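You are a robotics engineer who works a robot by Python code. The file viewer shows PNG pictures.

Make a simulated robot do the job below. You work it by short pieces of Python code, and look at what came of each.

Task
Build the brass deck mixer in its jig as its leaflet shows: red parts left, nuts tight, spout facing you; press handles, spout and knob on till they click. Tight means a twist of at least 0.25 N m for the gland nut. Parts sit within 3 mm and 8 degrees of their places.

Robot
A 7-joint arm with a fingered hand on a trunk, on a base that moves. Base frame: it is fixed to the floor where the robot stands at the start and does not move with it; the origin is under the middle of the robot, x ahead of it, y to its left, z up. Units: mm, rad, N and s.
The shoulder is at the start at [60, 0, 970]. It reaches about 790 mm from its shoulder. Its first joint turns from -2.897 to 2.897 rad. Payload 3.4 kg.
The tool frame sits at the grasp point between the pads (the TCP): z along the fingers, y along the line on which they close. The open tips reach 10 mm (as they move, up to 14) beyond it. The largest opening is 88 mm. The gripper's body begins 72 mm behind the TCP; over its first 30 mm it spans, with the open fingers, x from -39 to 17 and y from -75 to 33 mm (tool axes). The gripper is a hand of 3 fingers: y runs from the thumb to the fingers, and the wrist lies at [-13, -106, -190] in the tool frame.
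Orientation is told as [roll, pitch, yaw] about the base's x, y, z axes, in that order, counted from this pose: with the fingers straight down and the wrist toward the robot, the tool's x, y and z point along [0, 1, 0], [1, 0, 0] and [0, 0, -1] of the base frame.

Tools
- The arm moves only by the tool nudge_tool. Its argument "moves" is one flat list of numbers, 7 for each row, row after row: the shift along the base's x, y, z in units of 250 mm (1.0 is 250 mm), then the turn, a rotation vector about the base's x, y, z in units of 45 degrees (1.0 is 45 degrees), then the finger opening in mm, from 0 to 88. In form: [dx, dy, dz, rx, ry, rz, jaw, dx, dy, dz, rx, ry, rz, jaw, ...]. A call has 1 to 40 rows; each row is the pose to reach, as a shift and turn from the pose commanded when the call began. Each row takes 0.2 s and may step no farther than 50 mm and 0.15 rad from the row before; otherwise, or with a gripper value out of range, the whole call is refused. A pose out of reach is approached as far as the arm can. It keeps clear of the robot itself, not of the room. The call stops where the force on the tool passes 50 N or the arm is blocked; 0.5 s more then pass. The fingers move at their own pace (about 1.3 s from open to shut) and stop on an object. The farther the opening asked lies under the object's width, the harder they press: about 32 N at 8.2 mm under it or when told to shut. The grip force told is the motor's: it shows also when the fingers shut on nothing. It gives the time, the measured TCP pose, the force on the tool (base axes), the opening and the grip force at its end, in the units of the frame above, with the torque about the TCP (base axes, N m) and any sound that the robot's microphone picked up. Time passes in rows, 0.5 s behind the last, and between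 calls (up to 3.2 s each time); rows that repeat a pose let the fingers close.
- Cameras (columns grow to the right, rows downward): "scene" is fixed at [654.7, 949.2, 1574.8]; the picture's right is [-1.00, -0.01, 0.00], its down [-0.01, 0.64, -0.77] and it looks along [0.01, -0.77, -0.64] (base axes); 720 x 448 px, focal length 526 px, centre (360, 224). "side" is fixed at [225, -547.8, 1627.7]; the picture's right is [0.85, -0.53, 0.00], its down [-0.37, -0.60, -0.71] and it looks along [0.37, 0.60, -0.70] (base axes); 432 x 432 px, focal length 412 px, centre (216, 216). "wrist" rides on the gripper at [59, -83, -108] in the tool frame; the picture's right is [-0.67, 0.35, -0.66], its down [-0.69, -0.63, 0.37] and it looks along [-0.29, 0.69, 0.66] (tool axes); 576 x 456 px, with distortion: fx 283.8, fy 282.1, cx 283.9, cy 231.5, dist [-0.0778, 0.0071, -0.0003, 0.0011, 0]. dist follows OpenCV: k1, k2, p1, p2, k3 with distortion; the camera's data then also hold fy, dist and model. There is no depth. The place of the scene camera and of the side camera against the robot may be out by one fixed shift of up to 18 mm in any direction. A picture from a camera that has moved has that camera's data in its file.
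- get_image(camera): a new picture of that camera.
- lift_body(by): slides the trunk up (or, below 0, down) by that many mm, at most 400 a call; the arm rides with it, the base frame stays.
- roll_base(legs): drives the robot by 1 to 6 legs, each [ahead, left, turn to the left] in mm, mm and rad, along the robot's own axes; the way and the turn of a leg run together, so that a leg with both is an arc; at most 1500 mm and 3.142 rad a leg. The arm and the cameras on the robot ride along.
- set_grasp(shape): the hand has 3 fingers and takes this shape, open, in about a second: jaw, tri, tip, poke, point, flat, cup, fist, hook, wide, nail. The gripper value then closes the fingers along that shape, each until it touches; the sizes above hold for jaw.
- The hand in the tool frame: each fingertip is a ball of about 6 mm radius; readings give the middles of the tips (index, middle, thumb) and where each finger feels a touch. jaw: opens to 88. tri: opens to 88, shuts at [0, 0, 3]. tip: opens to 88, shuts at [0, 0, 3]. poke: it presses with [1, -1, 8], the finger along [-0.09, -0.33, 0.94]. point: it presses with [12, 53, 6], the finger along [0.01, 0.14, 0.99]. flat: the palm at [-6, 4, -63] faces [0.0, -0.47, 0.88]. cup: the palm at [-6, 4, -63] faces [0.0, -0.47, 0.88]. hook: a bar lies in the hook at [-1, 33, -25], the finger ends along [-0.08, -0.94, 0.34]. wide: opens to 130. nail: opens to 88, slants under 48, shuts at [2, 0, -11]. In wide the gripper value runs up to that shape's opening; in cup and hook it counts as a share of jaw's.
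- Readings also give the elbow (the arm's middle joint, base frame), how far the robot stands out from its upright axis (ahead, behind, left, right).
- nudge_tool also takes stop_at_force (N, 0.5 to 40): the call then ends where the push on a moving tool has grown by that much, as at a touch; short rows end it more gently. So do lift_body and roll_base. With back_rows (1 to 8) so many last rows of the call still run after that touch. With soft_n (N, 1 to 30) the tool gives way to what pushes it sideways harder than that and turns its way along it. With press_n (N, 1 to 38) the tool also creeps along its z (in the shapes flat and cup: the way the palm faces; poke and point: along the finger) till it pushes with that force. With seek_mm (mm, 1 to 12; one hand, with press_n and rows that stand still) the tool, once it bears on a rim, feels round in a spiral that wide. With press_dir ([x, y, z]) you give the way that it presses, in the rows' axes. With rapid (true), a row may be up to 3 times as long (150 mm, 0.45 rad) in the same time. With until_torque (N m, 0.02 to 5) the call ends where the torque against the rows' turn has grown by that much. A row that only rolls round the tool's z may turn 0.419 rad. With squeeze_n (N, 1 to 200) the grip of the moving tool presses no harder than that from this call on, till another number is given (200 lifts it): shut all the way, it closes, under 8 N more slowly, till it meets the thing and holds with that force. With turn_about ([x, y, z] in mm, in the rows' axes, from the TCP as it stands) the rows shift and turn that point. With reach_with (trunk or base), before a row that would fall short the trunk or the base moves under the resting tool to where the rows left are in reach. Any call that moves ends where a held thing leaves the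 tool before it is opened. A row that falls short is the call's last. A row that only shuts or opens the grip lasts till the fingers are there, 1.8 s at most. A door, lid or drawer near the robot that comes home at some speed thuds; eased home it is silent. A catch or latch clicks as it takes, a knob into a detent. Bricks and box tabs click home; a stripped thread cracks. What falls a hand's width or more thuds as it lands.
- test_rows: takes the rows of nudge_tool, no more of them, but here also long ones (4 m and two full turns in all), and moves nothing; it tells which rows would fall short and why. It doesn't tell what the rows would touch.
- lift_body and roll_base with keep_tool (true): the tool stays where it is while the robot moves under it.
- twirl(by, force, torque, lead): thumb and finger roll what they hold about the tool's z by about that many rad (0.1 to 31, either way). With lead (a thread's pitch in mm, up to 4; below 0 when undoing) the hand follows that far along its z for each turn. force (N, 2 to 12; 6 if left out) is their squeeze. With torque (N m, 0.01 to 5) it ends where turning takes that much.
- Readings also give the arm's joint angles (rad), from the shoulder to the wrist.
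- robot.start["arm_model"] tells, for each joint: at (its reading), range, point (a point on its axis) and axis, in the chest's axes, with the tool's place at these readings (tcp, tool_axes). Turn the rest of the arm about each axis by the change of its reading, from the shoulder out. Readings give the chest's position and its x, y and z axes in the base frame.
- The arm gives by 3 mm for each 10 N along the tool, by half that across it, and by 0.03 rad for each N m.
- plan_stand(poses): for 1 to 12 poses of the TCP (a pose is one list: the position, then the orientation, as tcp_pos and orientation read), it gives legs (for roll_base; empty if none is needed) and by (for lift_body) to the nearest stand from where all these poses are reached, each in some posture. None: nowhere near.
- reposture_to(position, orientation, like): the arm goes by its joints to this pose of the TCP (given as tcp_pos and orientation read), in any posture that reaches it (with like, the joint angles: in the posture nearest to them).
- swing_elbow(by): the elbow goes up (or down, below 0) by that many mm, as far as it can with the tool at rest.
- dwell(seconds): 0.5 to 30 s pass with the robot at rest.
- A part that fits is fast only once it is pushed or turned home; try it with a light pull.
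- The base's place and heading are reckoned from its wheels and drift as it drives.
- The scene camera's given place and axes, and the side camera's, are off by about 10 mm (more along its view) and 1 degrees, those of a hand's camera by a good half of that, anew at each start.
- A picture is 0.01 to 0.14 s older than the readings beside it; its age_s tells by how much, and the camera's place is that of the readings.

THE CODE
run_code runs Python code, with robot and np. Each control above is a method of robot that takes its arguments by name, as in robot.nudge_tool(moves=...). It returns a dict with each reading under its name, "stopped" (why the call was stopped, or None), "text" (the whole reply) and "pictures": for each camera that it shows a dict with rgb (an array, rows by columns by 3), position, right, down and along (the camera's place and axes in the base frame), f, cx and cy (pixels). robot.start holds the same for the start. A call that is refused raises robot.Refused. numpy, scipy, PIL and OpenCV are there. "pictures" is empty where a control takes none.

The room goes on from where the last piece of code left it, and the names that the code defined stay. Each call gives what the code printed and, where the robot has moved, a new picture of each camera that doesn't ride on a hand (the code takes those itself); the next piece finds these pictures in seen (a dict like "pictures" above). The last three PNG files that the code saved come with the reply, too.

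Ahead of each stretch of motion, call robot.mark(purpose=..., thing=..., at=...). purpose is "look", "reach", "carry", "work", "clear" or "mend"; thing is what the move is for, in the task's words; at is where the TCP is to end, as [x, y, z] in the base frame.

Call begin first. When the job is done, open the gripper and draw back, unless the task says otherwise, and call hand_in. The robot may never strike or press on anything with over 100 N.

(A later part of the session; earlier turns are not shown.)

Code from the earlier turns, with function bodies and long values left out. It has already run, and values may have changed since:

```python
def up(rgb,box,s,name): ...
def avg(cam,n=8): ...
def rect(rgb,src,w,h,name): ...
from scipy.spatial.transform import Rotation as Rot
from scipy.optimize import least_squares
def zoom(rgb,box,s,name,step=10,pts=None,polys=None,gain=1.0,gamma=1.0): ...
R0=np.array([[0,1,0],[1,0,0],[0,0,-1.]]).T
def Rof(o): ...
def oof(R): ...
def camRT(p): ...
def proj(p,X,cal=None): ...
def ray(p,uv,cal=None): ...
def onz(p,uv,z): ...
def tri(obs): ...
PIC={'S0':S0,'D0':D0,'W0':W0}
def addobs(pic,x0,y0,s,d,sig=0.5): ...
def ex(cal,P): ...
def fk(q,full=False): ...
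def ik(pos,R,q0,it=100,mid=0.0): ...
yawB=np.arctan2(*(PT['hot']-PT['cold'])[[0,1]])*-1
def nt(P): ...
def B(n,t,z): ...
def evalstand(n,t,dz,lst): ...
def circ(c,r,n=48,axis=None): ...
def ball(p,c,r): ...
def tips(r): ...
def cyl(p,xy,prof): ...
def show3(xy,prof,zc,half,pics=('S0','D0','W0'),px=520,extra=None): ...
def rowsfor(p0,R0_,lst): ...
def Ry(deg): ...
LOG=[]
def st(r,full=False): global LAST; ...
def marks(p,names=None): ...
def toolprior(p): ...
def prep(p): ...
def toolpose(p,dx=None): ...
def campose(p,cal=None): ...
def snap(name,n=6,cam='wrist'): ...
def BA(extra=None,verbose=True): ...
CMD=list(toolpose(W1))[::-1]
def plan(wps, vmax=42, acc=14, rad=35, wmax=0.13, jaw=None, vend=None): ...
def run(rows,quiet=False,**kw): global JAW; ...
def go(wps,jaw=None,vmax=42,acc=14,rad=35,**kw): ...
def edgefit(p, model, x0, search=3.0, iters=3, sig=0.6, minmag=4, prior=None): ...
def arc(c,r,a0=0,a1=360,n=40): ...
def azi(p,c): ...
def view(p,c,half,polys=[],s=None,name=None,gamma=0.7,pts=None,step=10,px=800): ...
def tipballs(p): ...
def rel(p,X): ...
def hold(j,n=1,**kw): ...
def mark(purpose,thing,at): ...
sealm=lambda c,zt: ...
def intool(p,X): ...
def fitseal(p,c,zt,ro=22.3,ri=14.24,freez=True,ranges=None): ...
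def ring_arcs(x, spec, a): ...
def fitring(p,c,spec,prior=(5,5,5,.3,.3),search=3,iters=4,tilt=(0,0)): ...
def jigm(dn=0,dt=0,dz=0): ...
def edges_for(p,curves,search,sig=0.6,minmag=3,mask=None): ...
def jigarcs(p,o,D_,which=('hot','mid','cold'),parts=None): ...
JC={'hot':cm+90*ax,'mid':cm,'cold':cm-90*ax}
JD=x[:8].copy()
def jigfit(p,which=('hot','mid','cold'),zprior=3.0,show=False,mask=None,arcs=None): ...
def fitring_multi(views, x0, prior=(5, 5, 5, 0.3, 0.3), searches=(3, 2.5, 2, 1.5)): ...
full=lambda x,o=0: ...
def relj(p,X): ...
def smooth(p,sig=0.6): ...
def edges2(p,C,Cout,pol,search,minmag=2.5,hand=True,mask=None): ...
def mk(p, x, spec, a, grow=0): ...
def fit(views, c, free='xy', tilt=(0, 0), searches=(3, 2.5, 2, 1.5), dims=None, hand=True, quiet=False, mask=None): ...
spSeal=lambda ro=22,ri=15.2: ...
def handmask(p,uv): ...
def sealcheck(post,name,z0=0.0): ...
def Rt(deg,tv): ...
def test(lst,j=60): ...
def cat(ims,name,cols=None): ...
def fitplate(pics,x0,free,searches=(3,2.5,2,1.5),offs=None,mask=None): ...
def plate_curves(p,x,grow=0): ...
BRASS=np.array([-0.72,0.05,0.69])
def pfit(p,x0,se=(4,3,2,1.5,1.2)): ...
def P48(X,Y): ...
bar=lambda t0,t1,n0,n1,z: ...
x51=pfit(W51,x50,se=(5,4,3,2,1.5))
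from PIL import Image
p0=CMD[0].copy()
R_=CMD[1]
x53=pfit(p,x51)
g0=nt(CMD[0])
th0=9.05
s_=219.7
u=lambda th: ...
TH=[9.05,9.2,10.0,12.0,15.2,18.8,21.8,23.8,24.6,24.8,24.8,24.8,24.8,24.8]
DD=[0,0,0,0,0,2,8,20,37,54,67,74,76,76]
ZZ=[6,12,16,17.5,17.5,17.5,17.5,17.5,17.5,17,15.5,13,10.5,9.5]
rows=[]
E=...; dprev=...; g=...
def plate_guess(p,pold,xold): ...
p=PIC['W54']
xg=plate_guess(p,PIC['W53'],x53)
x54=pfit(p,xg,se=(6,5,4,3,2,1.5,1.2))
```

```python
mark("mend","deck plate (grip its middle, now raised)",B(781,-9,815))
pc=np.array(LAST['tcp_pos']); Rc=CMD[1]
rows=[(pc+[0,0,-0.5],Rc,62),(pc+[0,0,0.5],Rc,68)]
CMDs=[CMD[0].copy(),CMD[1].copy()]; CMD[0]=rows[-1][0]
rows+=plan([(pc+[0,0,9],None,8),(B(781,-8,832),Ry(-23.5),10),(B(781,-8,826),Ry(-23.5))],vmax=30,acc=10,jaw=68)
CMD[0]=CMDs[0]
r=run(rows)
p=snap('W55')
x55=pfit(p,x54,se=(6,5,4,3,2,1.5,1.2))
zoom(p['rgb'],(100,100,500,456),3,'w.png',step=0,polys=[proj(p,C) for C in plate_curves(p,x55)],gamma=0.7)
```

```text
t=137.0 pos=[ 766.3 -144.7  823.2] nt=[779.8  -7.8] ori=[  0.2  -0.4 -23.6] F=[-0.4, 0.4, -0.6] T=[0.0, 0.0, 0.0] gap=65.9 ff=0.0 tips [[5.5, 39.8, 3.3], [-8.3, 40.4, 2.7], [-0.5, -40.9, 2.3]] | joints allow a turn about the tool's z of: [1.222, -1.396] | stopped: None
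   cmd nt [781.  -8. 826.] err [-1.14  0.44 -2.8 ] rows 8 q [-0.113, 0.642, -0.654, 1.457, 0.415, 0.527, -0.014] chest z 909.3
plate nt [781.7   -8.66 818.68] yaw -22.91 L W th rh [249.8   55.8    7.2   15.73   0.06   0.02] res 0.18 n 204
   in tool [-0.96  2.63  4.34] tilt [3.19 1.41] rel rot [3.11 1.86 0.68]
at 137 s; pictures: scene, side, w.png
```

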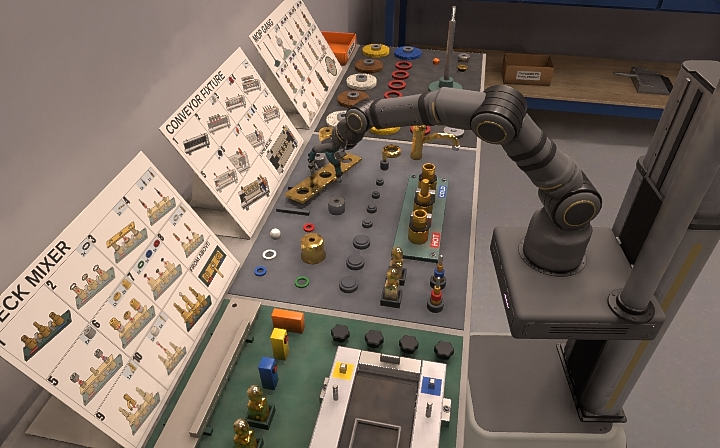

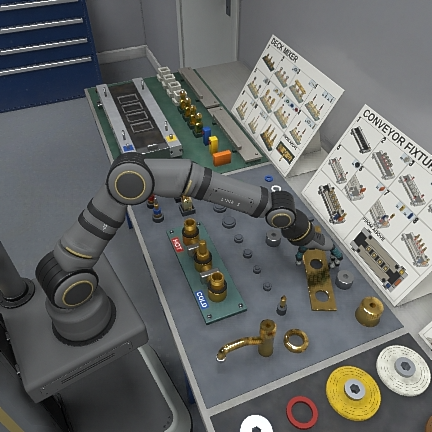

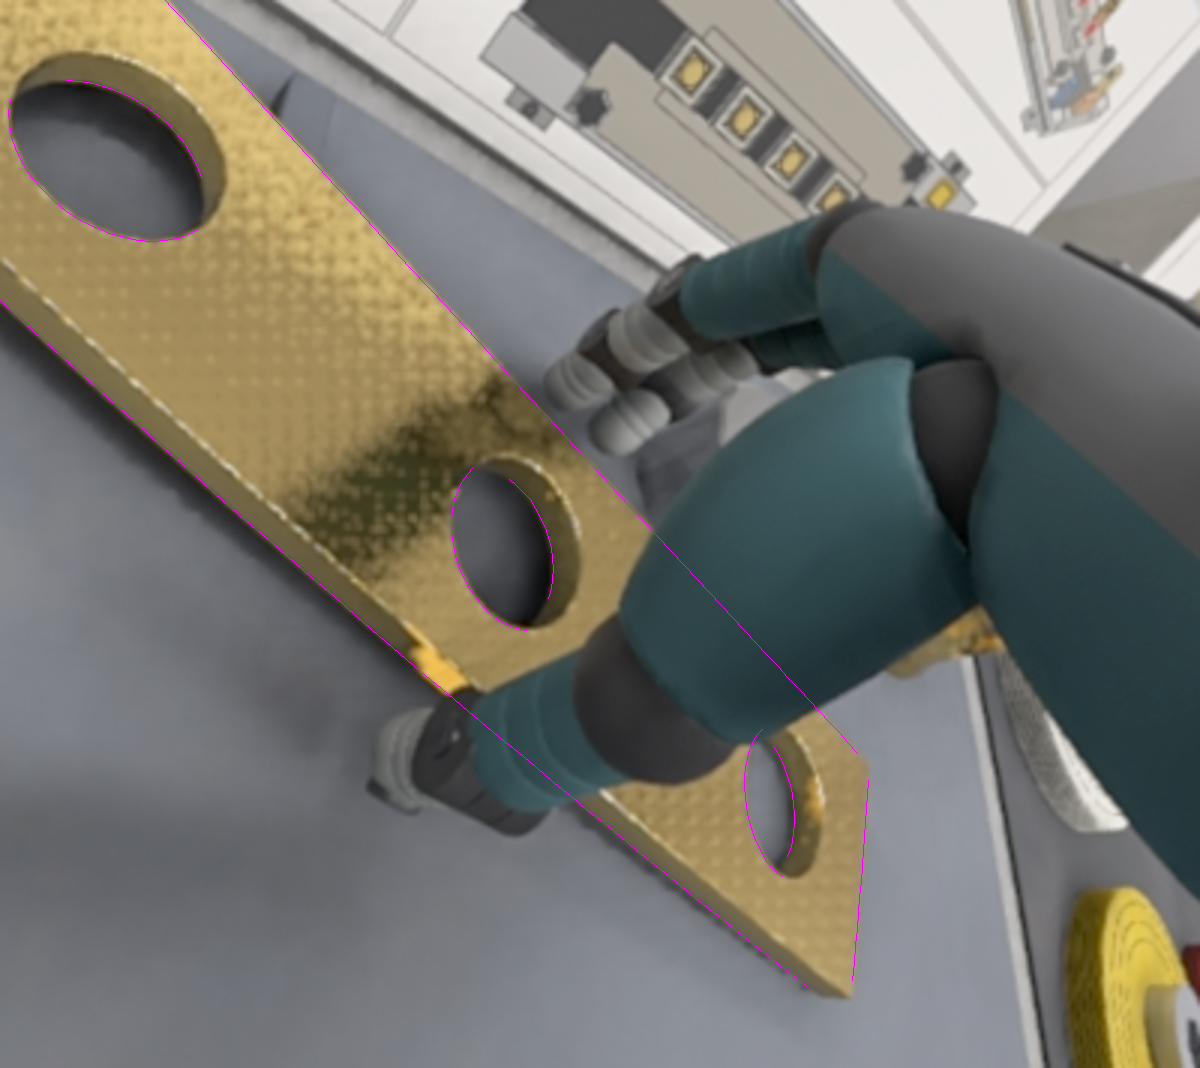

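```python
p=PIC['W55']; Rt,tt=toolpose(p)
Qp=Rot.from_euler('z',x55[3]).as_matrix()@Rot.from_rotvec([x55[8],0,0]).as_matrix()
Rdes=Qp@R0
print(R0)
Pdes=x55[:3]-Rdes@np.array([-0.7,-1.0,-2.2])
Rcmd=Rdes@Rt.T@CMD[1]
Pc=rel(p,Pdes); print(nt(Pc),nt(Pdes))
r=go([(Pc,Rcmd)],jaw=lambda u:66-4*u,vmax=10,acc=4)
p=snap('W56'); x56=pfit(p,x55,se=(3,2,1.5,1.2))
```

```text
[[ 0.  1.  0.]
 [ 1.  0.  0.]
 [ 0.  0. -1.]]
[784.3   -9.58 819.52] [782.94  -8.3  816.52]
t=137.8 pos=[ 770.4 -148.   815.7] nt=[784.4 -10.3] ori=[  3.   -0.1 -22.9] F=[-0.2, -0.3, 0.4] T=[-0.01, -0.01, -0.02] gap=61.0 ff=0.1 tips [[5.4, 36.5, 3.0], [-8.5, 36.8, 2.4], [-0.5, -38.4, 2.0]] | joints allow a turn about the tool's z of: [1.222, -1.396] | stopped: None
   cmd nt [784.3   -9.58 819.52] err [-0.   -0.73 -3.82] rows 2 q [-0.031, 0.644, -0.576, 1.45, 0.48, 0.51, -0.086] chest z 909.3
plate nt [782.05 -10.07 819.12] yaw -22.97 L W th rh [249.8   55.8    7.2   15.73   0.06   0.02] res 0.19 n 207
   in tool [-0.48 -1.5  -3.59] tilt [3.16 1.43] rel rot [ 0.21  1.6  -0.09]
at 138 s; pictures: scene, side
```

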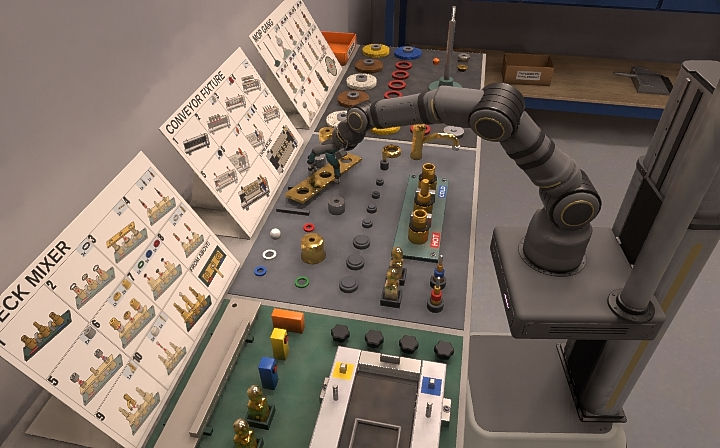

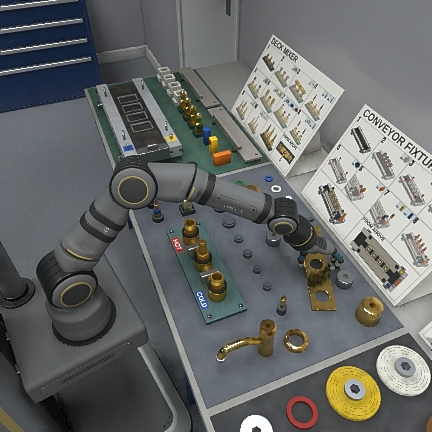

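```python
r=hold(0,6,squeeze_n=20)
p=snap('W57'); x57=pfit(p,x56,se=(3,2,1.5,1.2))
zoom(p['rgb'],(100,100,500,456),3,'w.png',step=0,polys=[proj(p,C) for C in plate_curves(p,x57)],gamma=0.7)
```

```text
t=139.8 pos=[ 770.2 -147.7  816.1] nt=[784.2 -10. ] ori=[  3.   -0.1 -22.8] F=[-1.9, 0.5, -0.1] T=[0.04, 0.04, 0.0] gap=46.6 ff=19.7 tips [[5.4, 29.5, 2.9], [-9.0, 31.2, 2.1], [0.3, -31.6, 3.2]] | mean force: [-1.22, 0.15, -0.05] ; touch: [[5.3, 26.6, 3.5], [-9.1, 26.9, 3.0], [0.4, -28.8, 3.5]] ; joints allow a turn about the tool's z of: [1.222, -1.396] | stopped: None
   cmd nt [784.3   -9.58 819.52] err [-0.2  -0.43 -3.42] rows 6 q [-0.031, 0.644, -0.576, 1.45, 0.48, 0.511, -0.084] chest z 909.3
plate nt [782.07 -10.06 819.15] yaw -22.95 L W th rh [249.8   55.8    7.2   15.73   0.05   0.02] res 0.17 n 204
   in tool [-0.61 -1.14 -3.28] tilt [3.1  1.43] rel rot [ 0.13  1.54 -0.12]
at 140 s; pictures: scene, side, w.png
```

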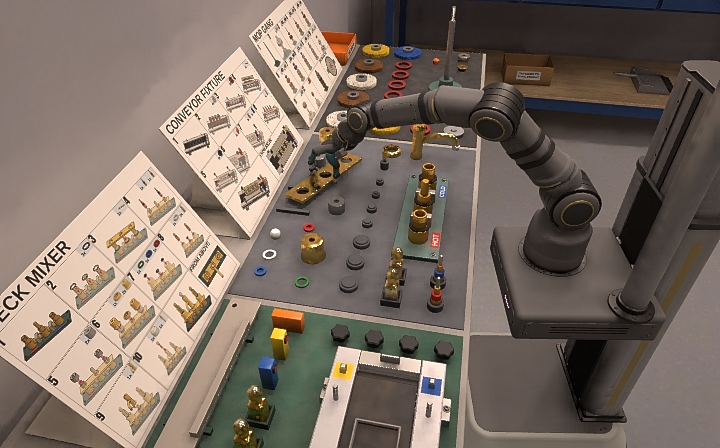

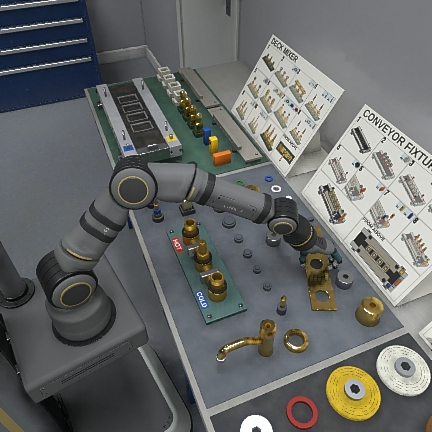

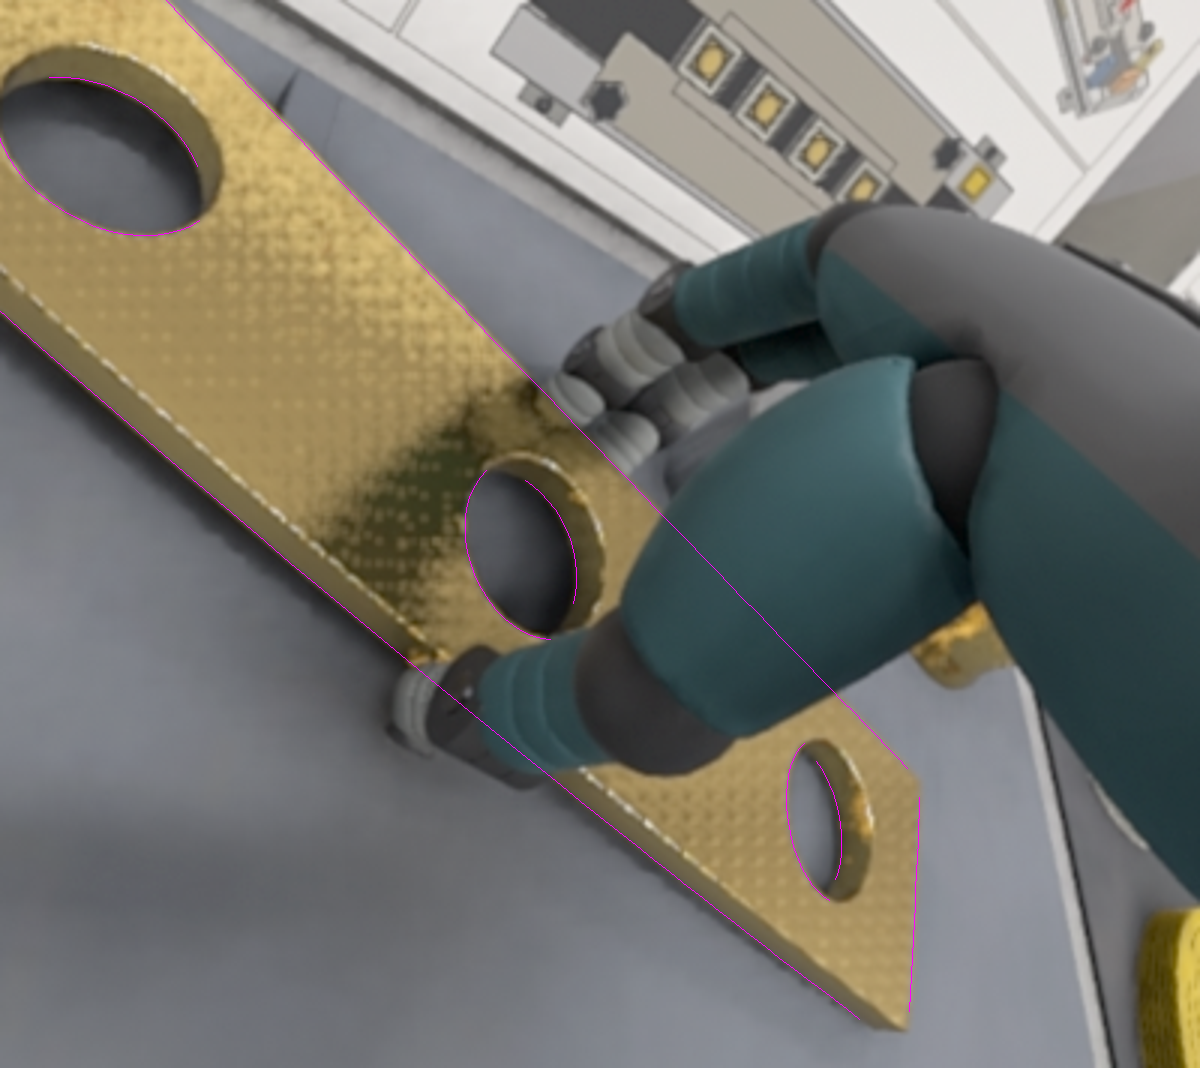

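```python
mark("carry","deck plate",B(523.3,93.2,857))
p0=CMD[0].copy(); Rc=CMD[1]
r=run([(p0+[0,0,2],Rc,0),(p0+[0,0,6],Rc,0),(p0+[0,0,11],Rc,0),(p0+[0,0,14],Rc,0)])
p=snap('W58',3); xg=plate_guess(p,PIC['W57'],x57); x58=pfit(p,xg,se=(5,4,3,2,1.5,1.2))
zoom(p['rgb'],(100,100,500,456),3,'w.png',step=0,polys=[proj(p,C) for C in plate_curves(p,x58)],gamma=0.7)
```

```text
t=141.6 pos=[ 769.4 -147.2  829. ] nt=[783.3  -9.7] ori=[  3.   -0.1 -22.8] F=[-0.4, -1.2, -7.3] T=[-0.03, -0.01, -0.01] gap=46.1 ff=19.9 tips [[5.4, 29.5, 2.9], [-9.0, 31.2, 2.1], [0.3, -31.6, 3.2]] | touch: [[5.8, 27.1, 2.9], [-8.7, 26.6, 3.7], [0.0, -29.0, 3.2]] ; joints allow a turn about the tool's z of: [1.222, -1.396] | stopped: None
   cmd nt [784.3   -9.58 833.52] err [-1.    0.07 -4.52] rows 4 q [-0.044, 0.625, -0.593, 1.435, 0.463, 0.546, -0.068] chest z 908.4
plate nt [781.73  -8.9  832.02] yaw -22.64 L W th rh [249.8   55.8    7.2   15.73   0.07   0.02] res 0.19 n 204
   in tool [-0.79 -1.09 -2.43] tilt [3.97 1.16] rel rot [0.94 1.24 0.2 ]
at 142 s; pictures: scene, side, w.png
```

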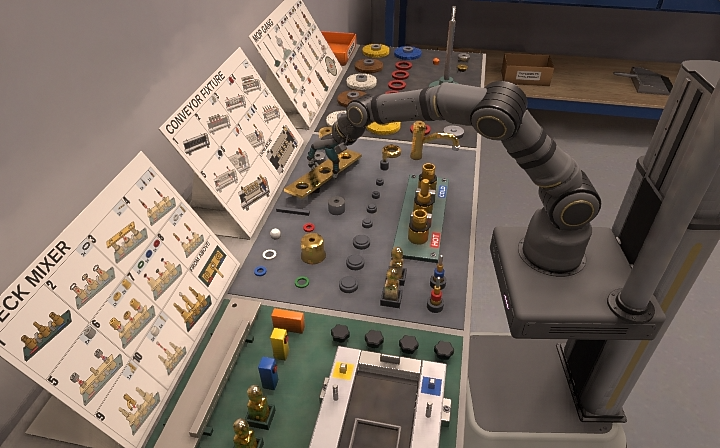

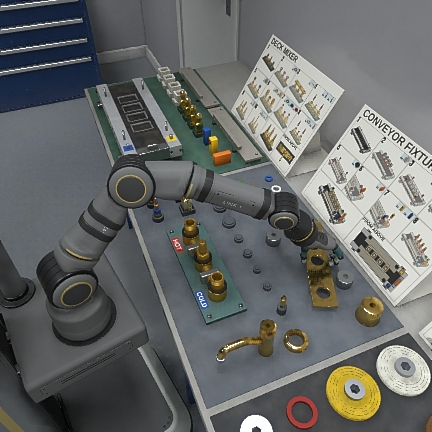

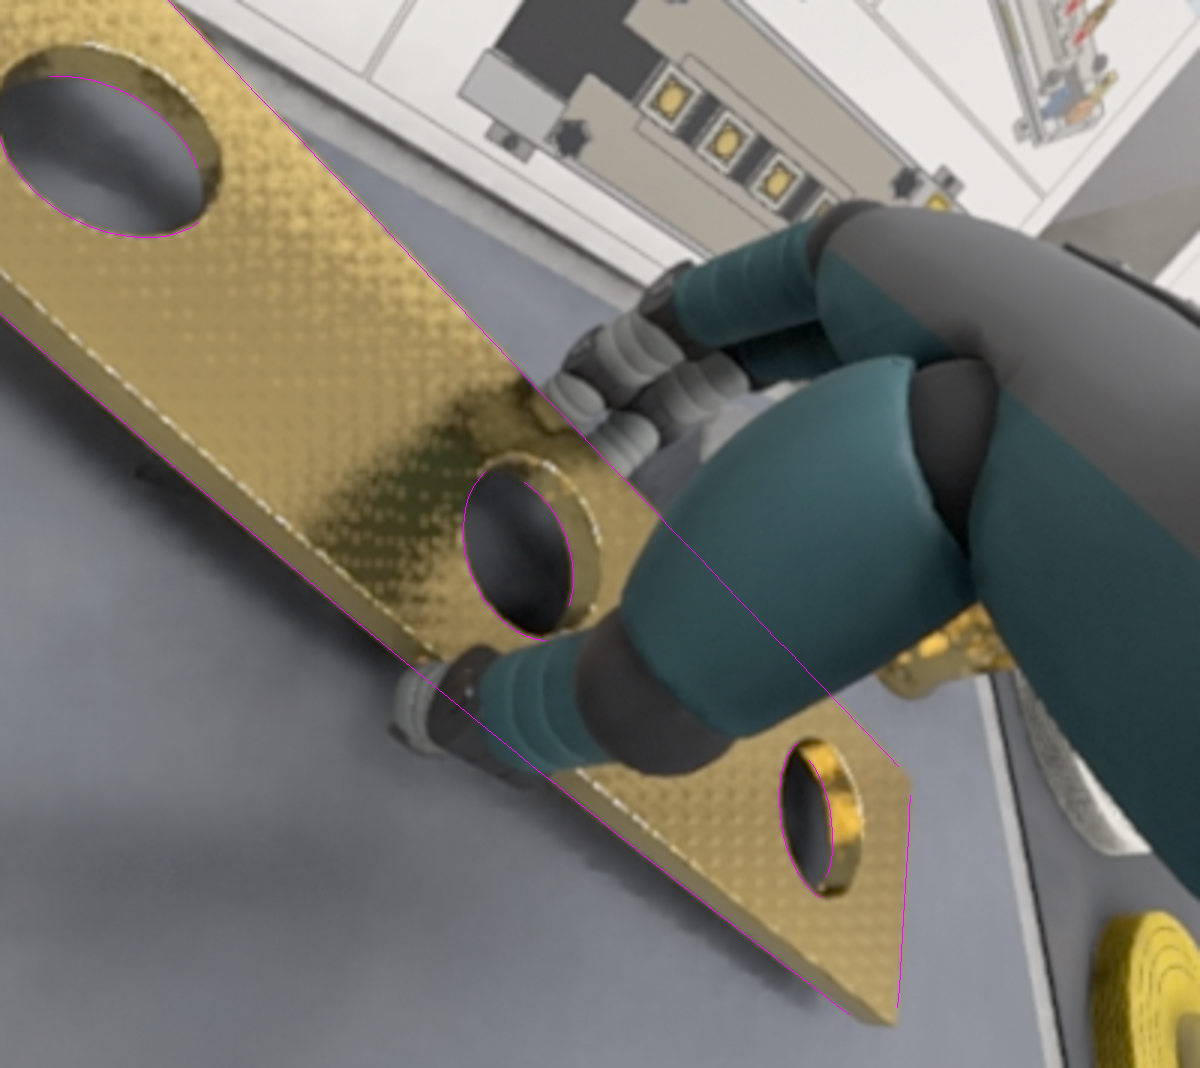

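```python
def Qof(x): return Rot.from_euler('z',x[3]).as_matrix()@Rot.from_rotvec([x[8],x[9],0]).as_matrix()
p=snap('W59',3); x59=pfit(p,x58,se=(3,2,1.5,1.2))
print(JC)
Rt,tt=toolpose(p)
Qd=Rot.from_euler('z',yawB+np.radians(-0.2)).as_matrix()
dR=Qd@Qof(x59).T
Rcmd=dR@CMD[1]; it=intool(p,x59[:3])
Pd=B(523.3,93.2,901)-(dR@Rt)@it+[0,0,2.5]
print(nt(Pd),np.degrees(Rot.from_matrix(dR).as_rotvec()))
n0=nt(CMD[0]); nd=nt(Pd)
from scipy.spatial.transform import Slerp
sl=Slerp([0,1],Rot.from_matrix([CMD[1],Rcmd]))
wps=[(B(n0[0]-8,n0[1]+4,895),sl(0.12).as_matrix(),45),(B(670,40,930),sl(0.55).as_matrix(),50),(B(nd[0],nd[1],929),Rcmd,12),(Pd,Rcmd)]
rows=plan(wps,vmax=36,acc=8,jaw=0)
print(len(rows)); print(np.array([nt(r_[0]) for r_ in rows]))
test([(r_[0],r_[1]) for r_ in rows],0)
```

```text
plate nt [781.73  -8.9  832.03] yaw -22.64 L W th rh [249.8   55.8    7.2   15.73   0.07   0.02] res 0.19 n 204
   in tool [-0.79 -1.08 -2.44] tilt [3.97 1.15] rel rot [0.93 1.24 0.19]
{'hot': array([547.64,  88.3 ,   0.  ]), 'mid': array([531.5 ,  -0.25,   0.  ]), 'cold': array([515.37, -88.79,   0.  ])}
[524.44  93.94 901.07] [-4.14  0.39 22.43]
14
[[783.42  -9.14 840.27]
 [781.36  -8.12 855.19]
 [774.52  -5.   876.5 ]
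 [756.01   3.09 898.39]
 [727.47  15.36 911.08]
 [697.66  28.05 920.35]
 [667.01  40.53 926.64]
 [635.71  52.66 929.49]
 [604.12  64.41 929.55]
 [572.52  76.12 929.33]
 [544.29  86.58 929.14]
 [525.37  93.6  922.87]
 [524.44  93.94 907.9 ]
 [524.44  93.94 901.07]]
every row is in reach
at 142 s; pictures: scene, side
```

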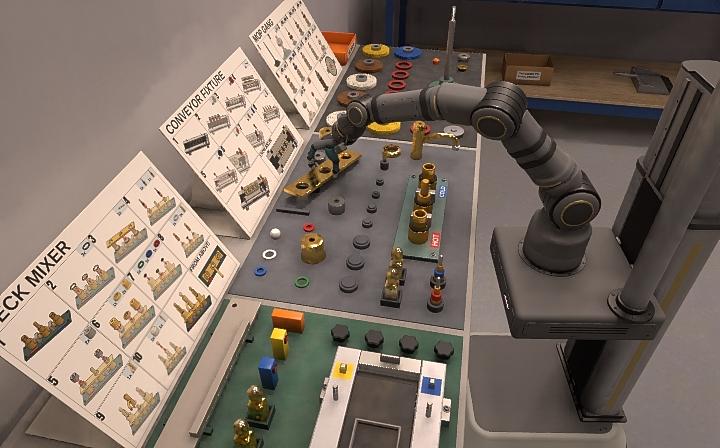

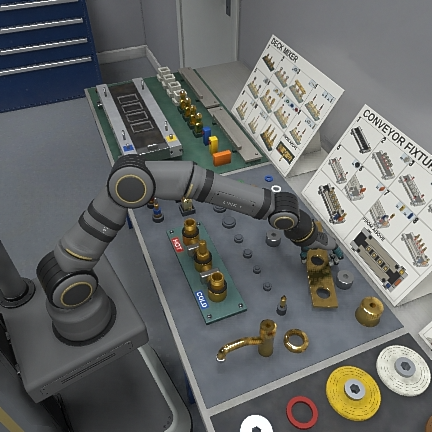

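```python
wps=[(B(n0[0]-8,n0[1]+4,895),sl(0.12).as_matrix(),45),(B(670,40,930),sl(0.55).as_matrix(),50),(B(nd[0],nd[1],926),Rcmd)]
rows=plan(wps,vmax=36,acc=8,jaw=0)
rows+=[(B(nd[0],nd[1],z),Rcmd,0) for z in (921,913,905,901)]
r=run(rows)
p=snap('W60',4); xg=plate_guess(p,PIC['W59'],x59); x60=pfit(p,xg,se=(5,4,3,2,1.5,1.2))
print(JD)
zoom(p['rgb'],(0,0,520,456),3,'w.png',step=0,polys=[proj(p,C) for C in plate_curves(p,x60)],gamma=0.7)
```

```text
t=146.9 pos=[533.9   0.8 897.8] nt=[525.4  94.6] ori=[-0.7 -1.1 -0.6] F=[-0.7, 0.0, -7.1] T=[0.0, 0.01, -0.03] gap=45.4 ff=19.7 tips [[4.5, 30.1, 3.1], [-8.5, 30.4, 3.8], [0.3, -31.6, 3.2]] | touch: [[4.4, 27.5, 3.3], [-9.8, 27.0, 4.1], [-0.5, -29.4, 3.1]] ; joints allow a turn about the tool's z of: [0.349, -2.793] | stopped: None
   cmd nt [524.44  93.94 901.  ] err [ 1.11  0.5  -3.2 ] rows 17 q [0.248, -0.569, -0.01, 2.447, 0.051, 0.599, -0.105] chest z 907.9
plate nt [525.77  94.11 900.  ] yaw -1.63 L W th rh [249.8   55.8    7.2   15.73   0.    -0.04] res 0.37 n 51
   in tool [-0.66  0.62 -1.85] tilt [ 0.19 -2.06] rel rot [ 0.88 -0.82 -1.05]
[ 14.78 848.59  11.49 883.6    9.01 869.88  21.89 816.  ]
at 147 s; pictures: scene, side, w.png
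```

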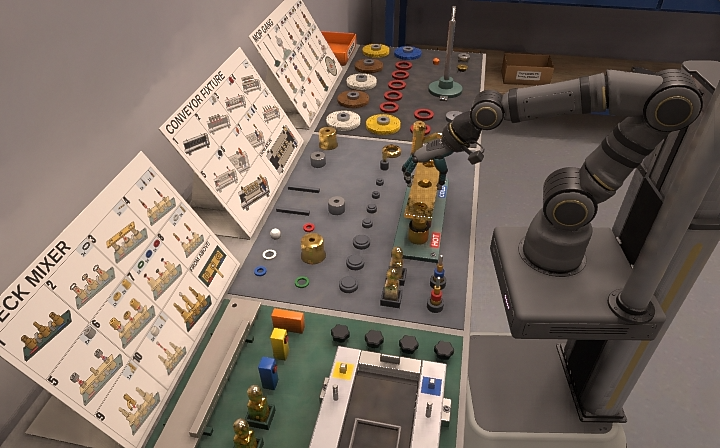

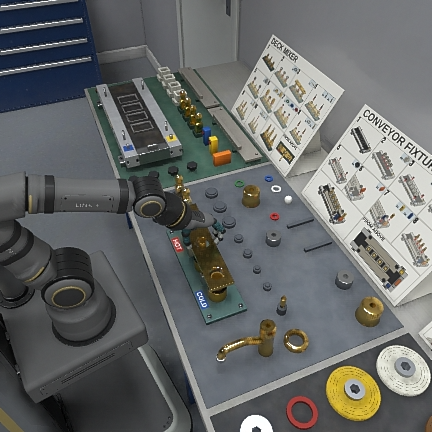

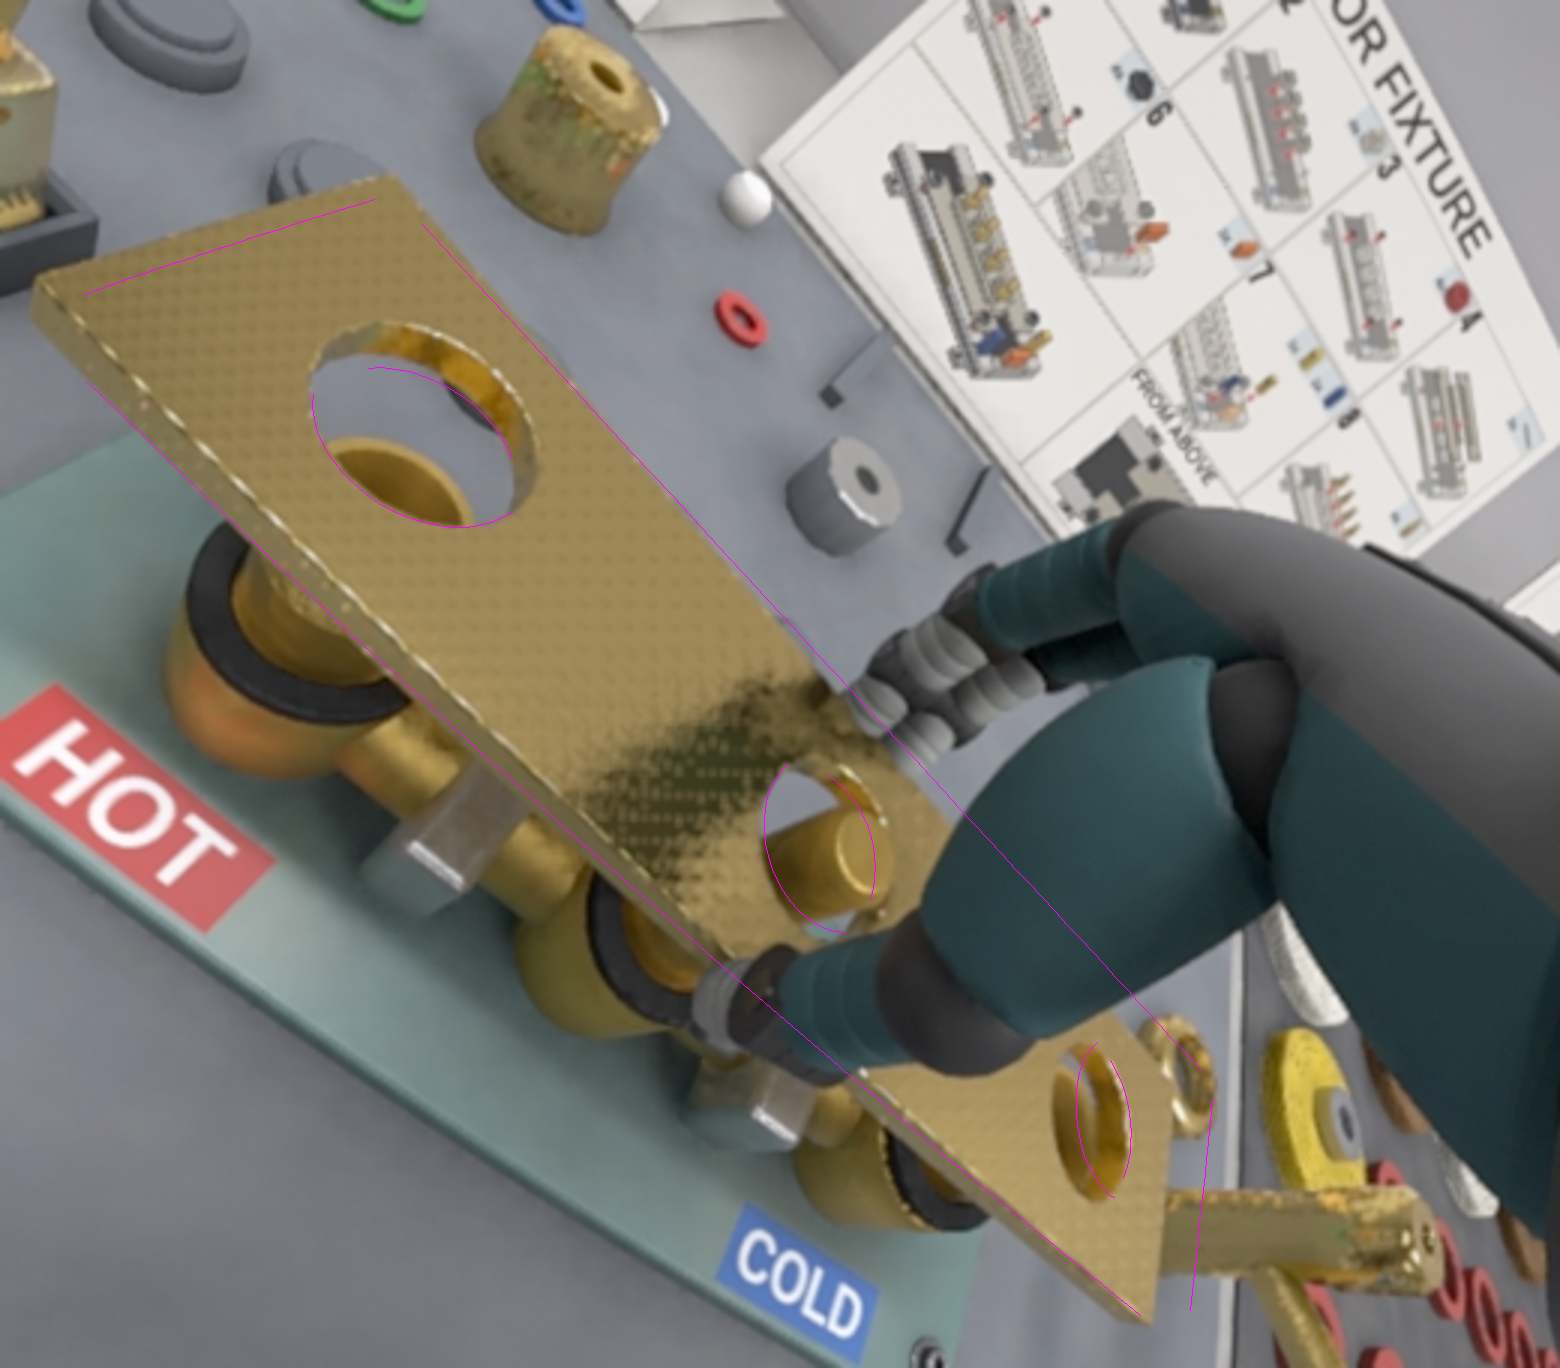

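```python
p=PIC['W60']
xg=plate_guess(p,PIC['W59'],x59); xg[8]+=np.radians(4); xg[2]-=1.5
x60=pfit(p,xg,se=(6,5,4,3,2,1.5,1.2))
def jigarcs2(p,o):
    L=[]
    for k in ('hot','mid','cold'):
        c=JC[k]+np.asarray(o); a=azi(p,c); Z=lambda z:c+[0,0,z]
        L.append(arc(Z(848.6),22.0,a-60,a+40,24))
        if k=='hot': L.append(arc(Z(883.6),11.49,a+140,a+220,24))
    return L
zoom(p['rgb'],(0,40,420,456),3,'w.png',step=0,polys=[proj(p,C) for C in plate_curves(p,x60)]+[(proj(p,C),(0,255,0)) for C in jigarcs2(p,[0,0,0])+[circ(JC['mid']+[0,0,904.5],8.3)]],gamma=0.7)
```

```text
plate nt [524.34  93.87 898.49] yaw -0.81 L W th rh [249.8   55.8    7.2   15.73   0.07  -0.01] res 0.17 n 147
   in tool [-0.89 -0.85 -0.37] tilt [ 3.75 -0.45] rel rot [ 4.48  0.78 -0.26]
at 147 s; pictures: w.png
```

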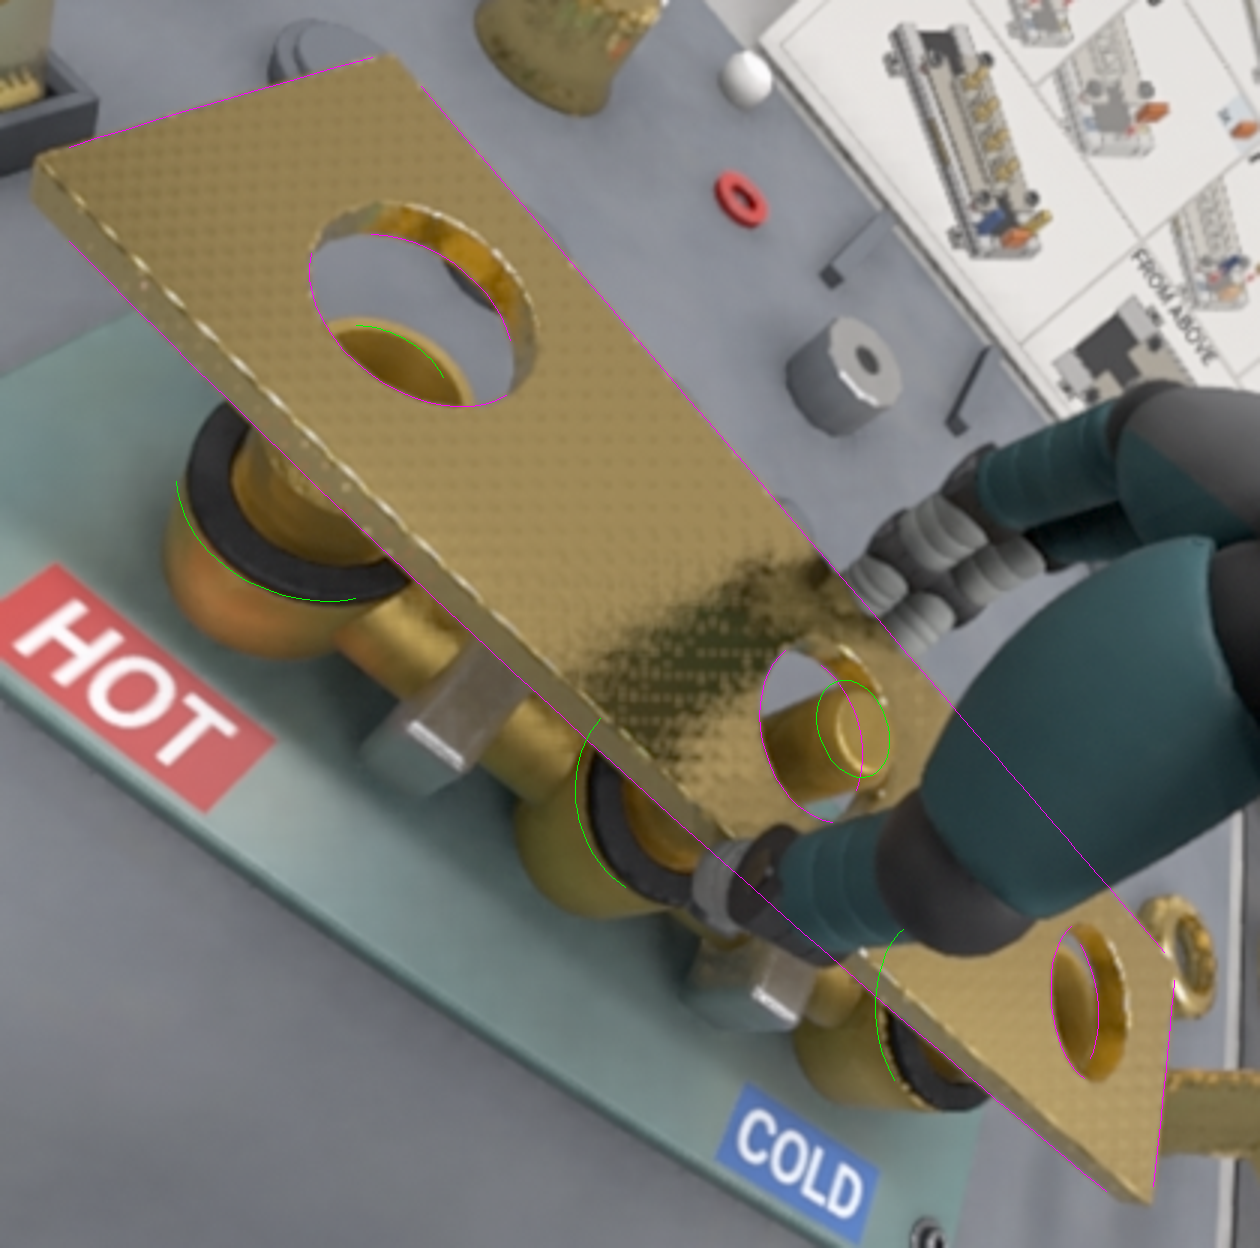

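```python
def jigfit2(p,specs,searches=(6,4,3,2,1.5),o0=(0,0,0),yaw=False,mask=None,prior=(4,4,4)):
    # specs: {post:[spec rows]}
    x=np.array(list(o0)+[0.]); 
    az={k:azi(p,JC[k]) for k in specs}
    def cur(x,g=0):
        L=[]
        for k,sp in specs.items():
            c=JC['mid']+Rot.from_euler('z',x[3]).apply(JC[k]-JC['mid'])+x[:3]
            L+=mk(p,np.array(list(c)+[0,0]),sp,az[k],g)
        return L
    pol=[s[-1] for sp in specs.values() for s in sp]
    for se in searches:
        E=[edges2(p,C,Co,pl,se,mask=mask) for C,Co,pl in zip(cur(x),cur(x,0.3),pol)]
        def res(y):
            r=[]
            for C,e in zip(cur(y),E):
                if len(C)!=len(e[0]): C=np.stack([np.interp(np.linspace(0,1,len(e[0])),np.linspace(0,1,len(C)),C[:,k]) for k in range(3)],1)
                r.append(((proj(p,C)-e[1])*e[2]).sum(1)[e[0]])
            return np.concatenate(r+[y[:3]*0.3/np.array(prior),[y[3]*(60 if yaw else 1e4)]])
        s=least_squares(res,x,loss='cauchy',f_scale=0.4,x_scale=[1,1,1,0.01]); x=s.x
    p['o']=x[:3].copy()
    print('jig offset nt',nt(x[:3]),'yaw %.2f'%np.degrees(x[3]),'res %.2f n %d'%(np.median(np.abs(s.fun)),len(s.fun)),'tool rel. jig',nt(toolpose(p)[1]-x[:3]),'cmd',nt(p['cmd'][0]))
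    return x,cur(x)
print(BRASS)
```

```text
[-0.72  0.05  0.69]
at 147 s; pictures: none, as the robot has not moved
```

```python
p=PIC['W60']
specs={'hot':[(22.0,848.8,-50,50,1),(13.3,883.4,150,230,BRASS),(11.49,883.6,150,230,1),('L',21.9,826,21.9,846,-1,BRASS)],
       'mid':[(22.0,848.8,-25,25,1),('L',9,878,9,896,-1,BRASS),('L',9,888,9,898,1,BRASS),('L',21.9,826,21.9,840,1,BRASS)],
       'cold':[(22.0,848.8,5,60,1),('L',21.9,826,21.9,846,1,BRASS)]}
o,cv=jigfit2(p,specs,o0=B(0,-2,1.0))
zoom(p['rgb'],(0,40,420,456),3,'w.png',step=0,polys=[(proj(p,C),(0,255,0)) for C in cv+[circ(JC['mid']+o[:3]+[0,0,904.5],8.3)]],gamma=0.7)
print('plate rel jig',nt(x60[:3]-o[:3]))
```

```text
jig offset nt [-0.03 -1.63  1.21] yaw 0.00 res 0.37 n 164 tool rel. jig [525.23  96.38 896.92] cmd [524.44  93.94 901.  ]
plate rel jig [524.37  95.5  897.29]
at 147 s; pictures: w.png
```

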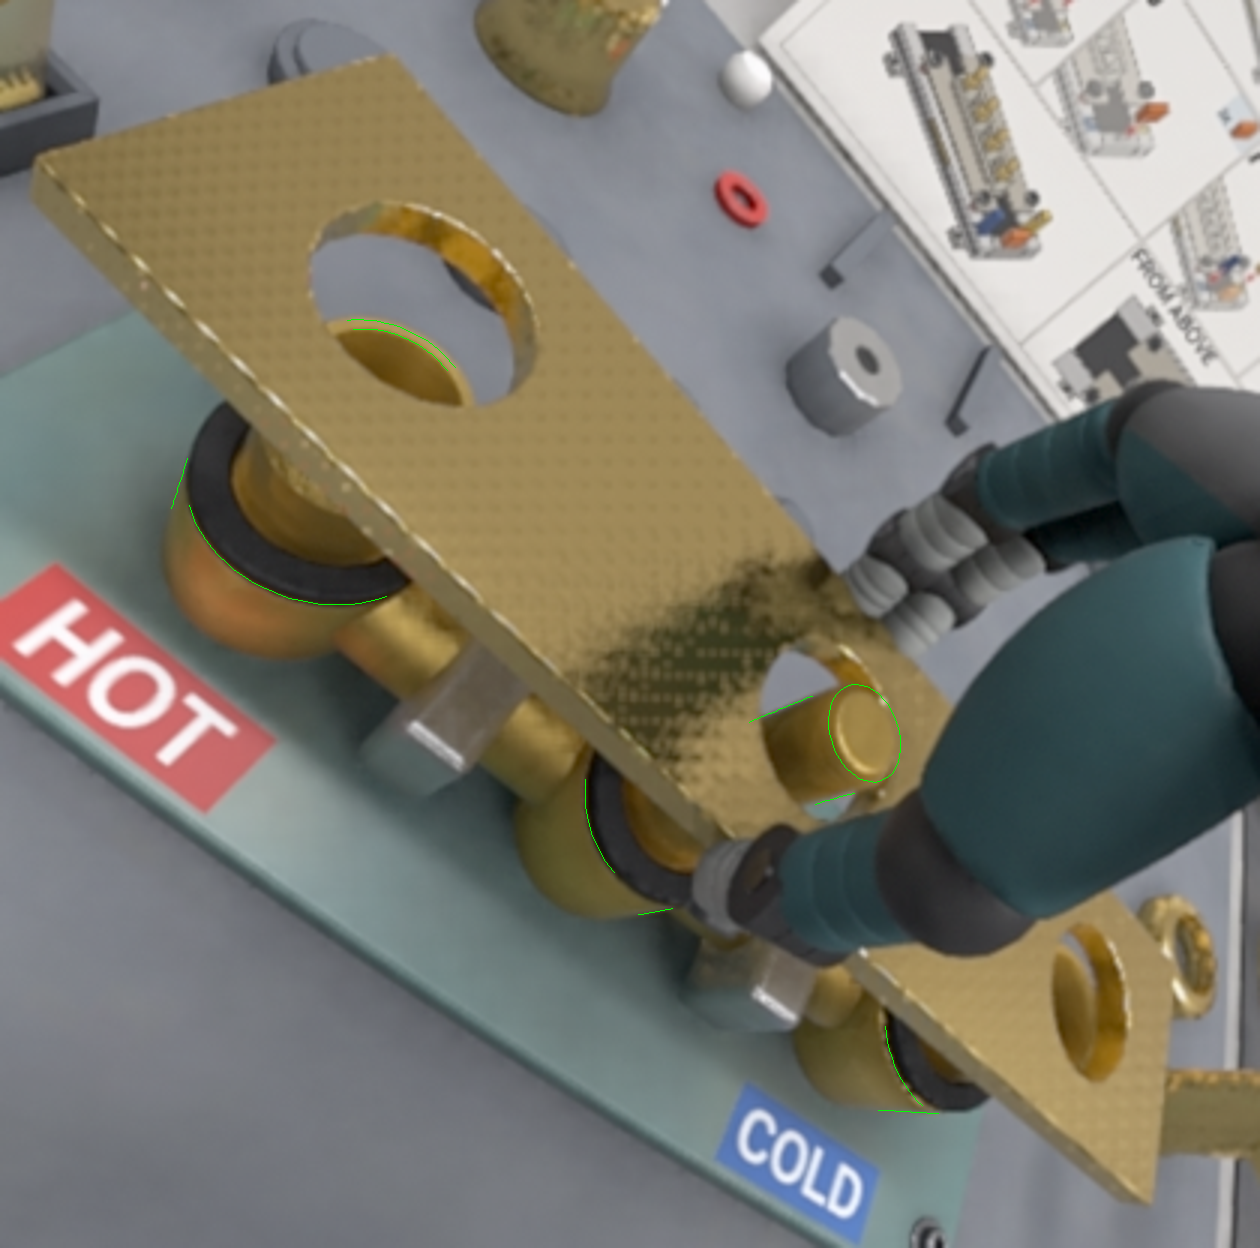

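```python
def plate_target(p,x,o,ztop,yaw=-0.2):
    Rt,tt=toolpose(p); Qd=Rot.from_euler('z',yawB+np.radians(yaw)).as_matrix(); dR=Qd@Qof(x).T
    it=intool(p,x[:3]); Pd=JC['mid']+[0,0,ztop]+o[:3]-(dR@Rt)@it
    return rel(p,Pd),dR@p['cmd'][1]
Pd,Rd=plate_target(p,x60,o,894.0)
print(nt(Pd))
sl=Slerp([0,1],Rot.from_matrix([CMD[1],Rd])); p0=CMD[0].copy()
rows=[(p0+(Pd-p0)*np.array([f,f,g]),sl(f).as_matrix(),0) for f,g in ((0.3,0),(0.75,0.3),(1,0.8),(1,1))]
r=run(rows)
p=snap('W61',4); xg=plate_guess(p,PIC['W60'],x60); x61=pfit(p,xg,se=(6,5,4,3,2,1.5,1.2))
o,cv=jigfit2(p,specs,o0=o[:3])
print('plate rel jig',nt(x61[:3]-o[:3]))
zoom(p['rgb'],(0,40,420,456),3,'w.png',step=0,polys=[proj(p,C) for C in plate_curves(p,x61)]+[(proj(p,C),(0,255,0)) for C in cv],gamma=0.7)
```

```text
[523.33  91.59 897.65]
t=148.0 pos=[531.7  -0.9 896.4] nt=[523.6  92.6] ori=[-4.5 -0.9  0.2] F=[-0.4, -0.2, -7.7] T=[0.03, -0.01, -0.06] gap=45.4 ff=20.1 tips [[4.5, 30.1, 3.1], [-8.5, 30.4, 3.8], [0.3, -31.6, 3.2]] | touch: [[3.5, 27.1, 3.4], [-8.9, 26.2, 4.1], [-0.4, -29.1, 2.9]] ; joints allow a turn about the tool's z of: [0.175, -2.793] | stopped: None
   cmd nt [523.33  91.59 897.65] err [ 0.42  0.91 -1.25] rows 4 q [0.279, -0.572, 0.045, 2.452, -0.005, 0.6, -0.079] chest z 907.9
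plate nt [522.65  91.51 896.35] yaw -0.13 L W th rh [249.8   55.8    7.2   15.73   0.01  -0.  ] res 0.16 n 149
   in tool [-0.9  -0.84 -0.34] tilt [ 0.74 -0.13] rel rot [ 5.26  0.71 -0.22]
jig offset nt [ 0.2  -0.74  0.96] yaw 0.00 res 0.37 n 169 tool rel. jig [523.29  93.12 894.99] cmd [523.33  91.59 897.65]
plate rel jig [522.45  92.25 895.39]
at 148 s; pictures: scene, side, w.png
```

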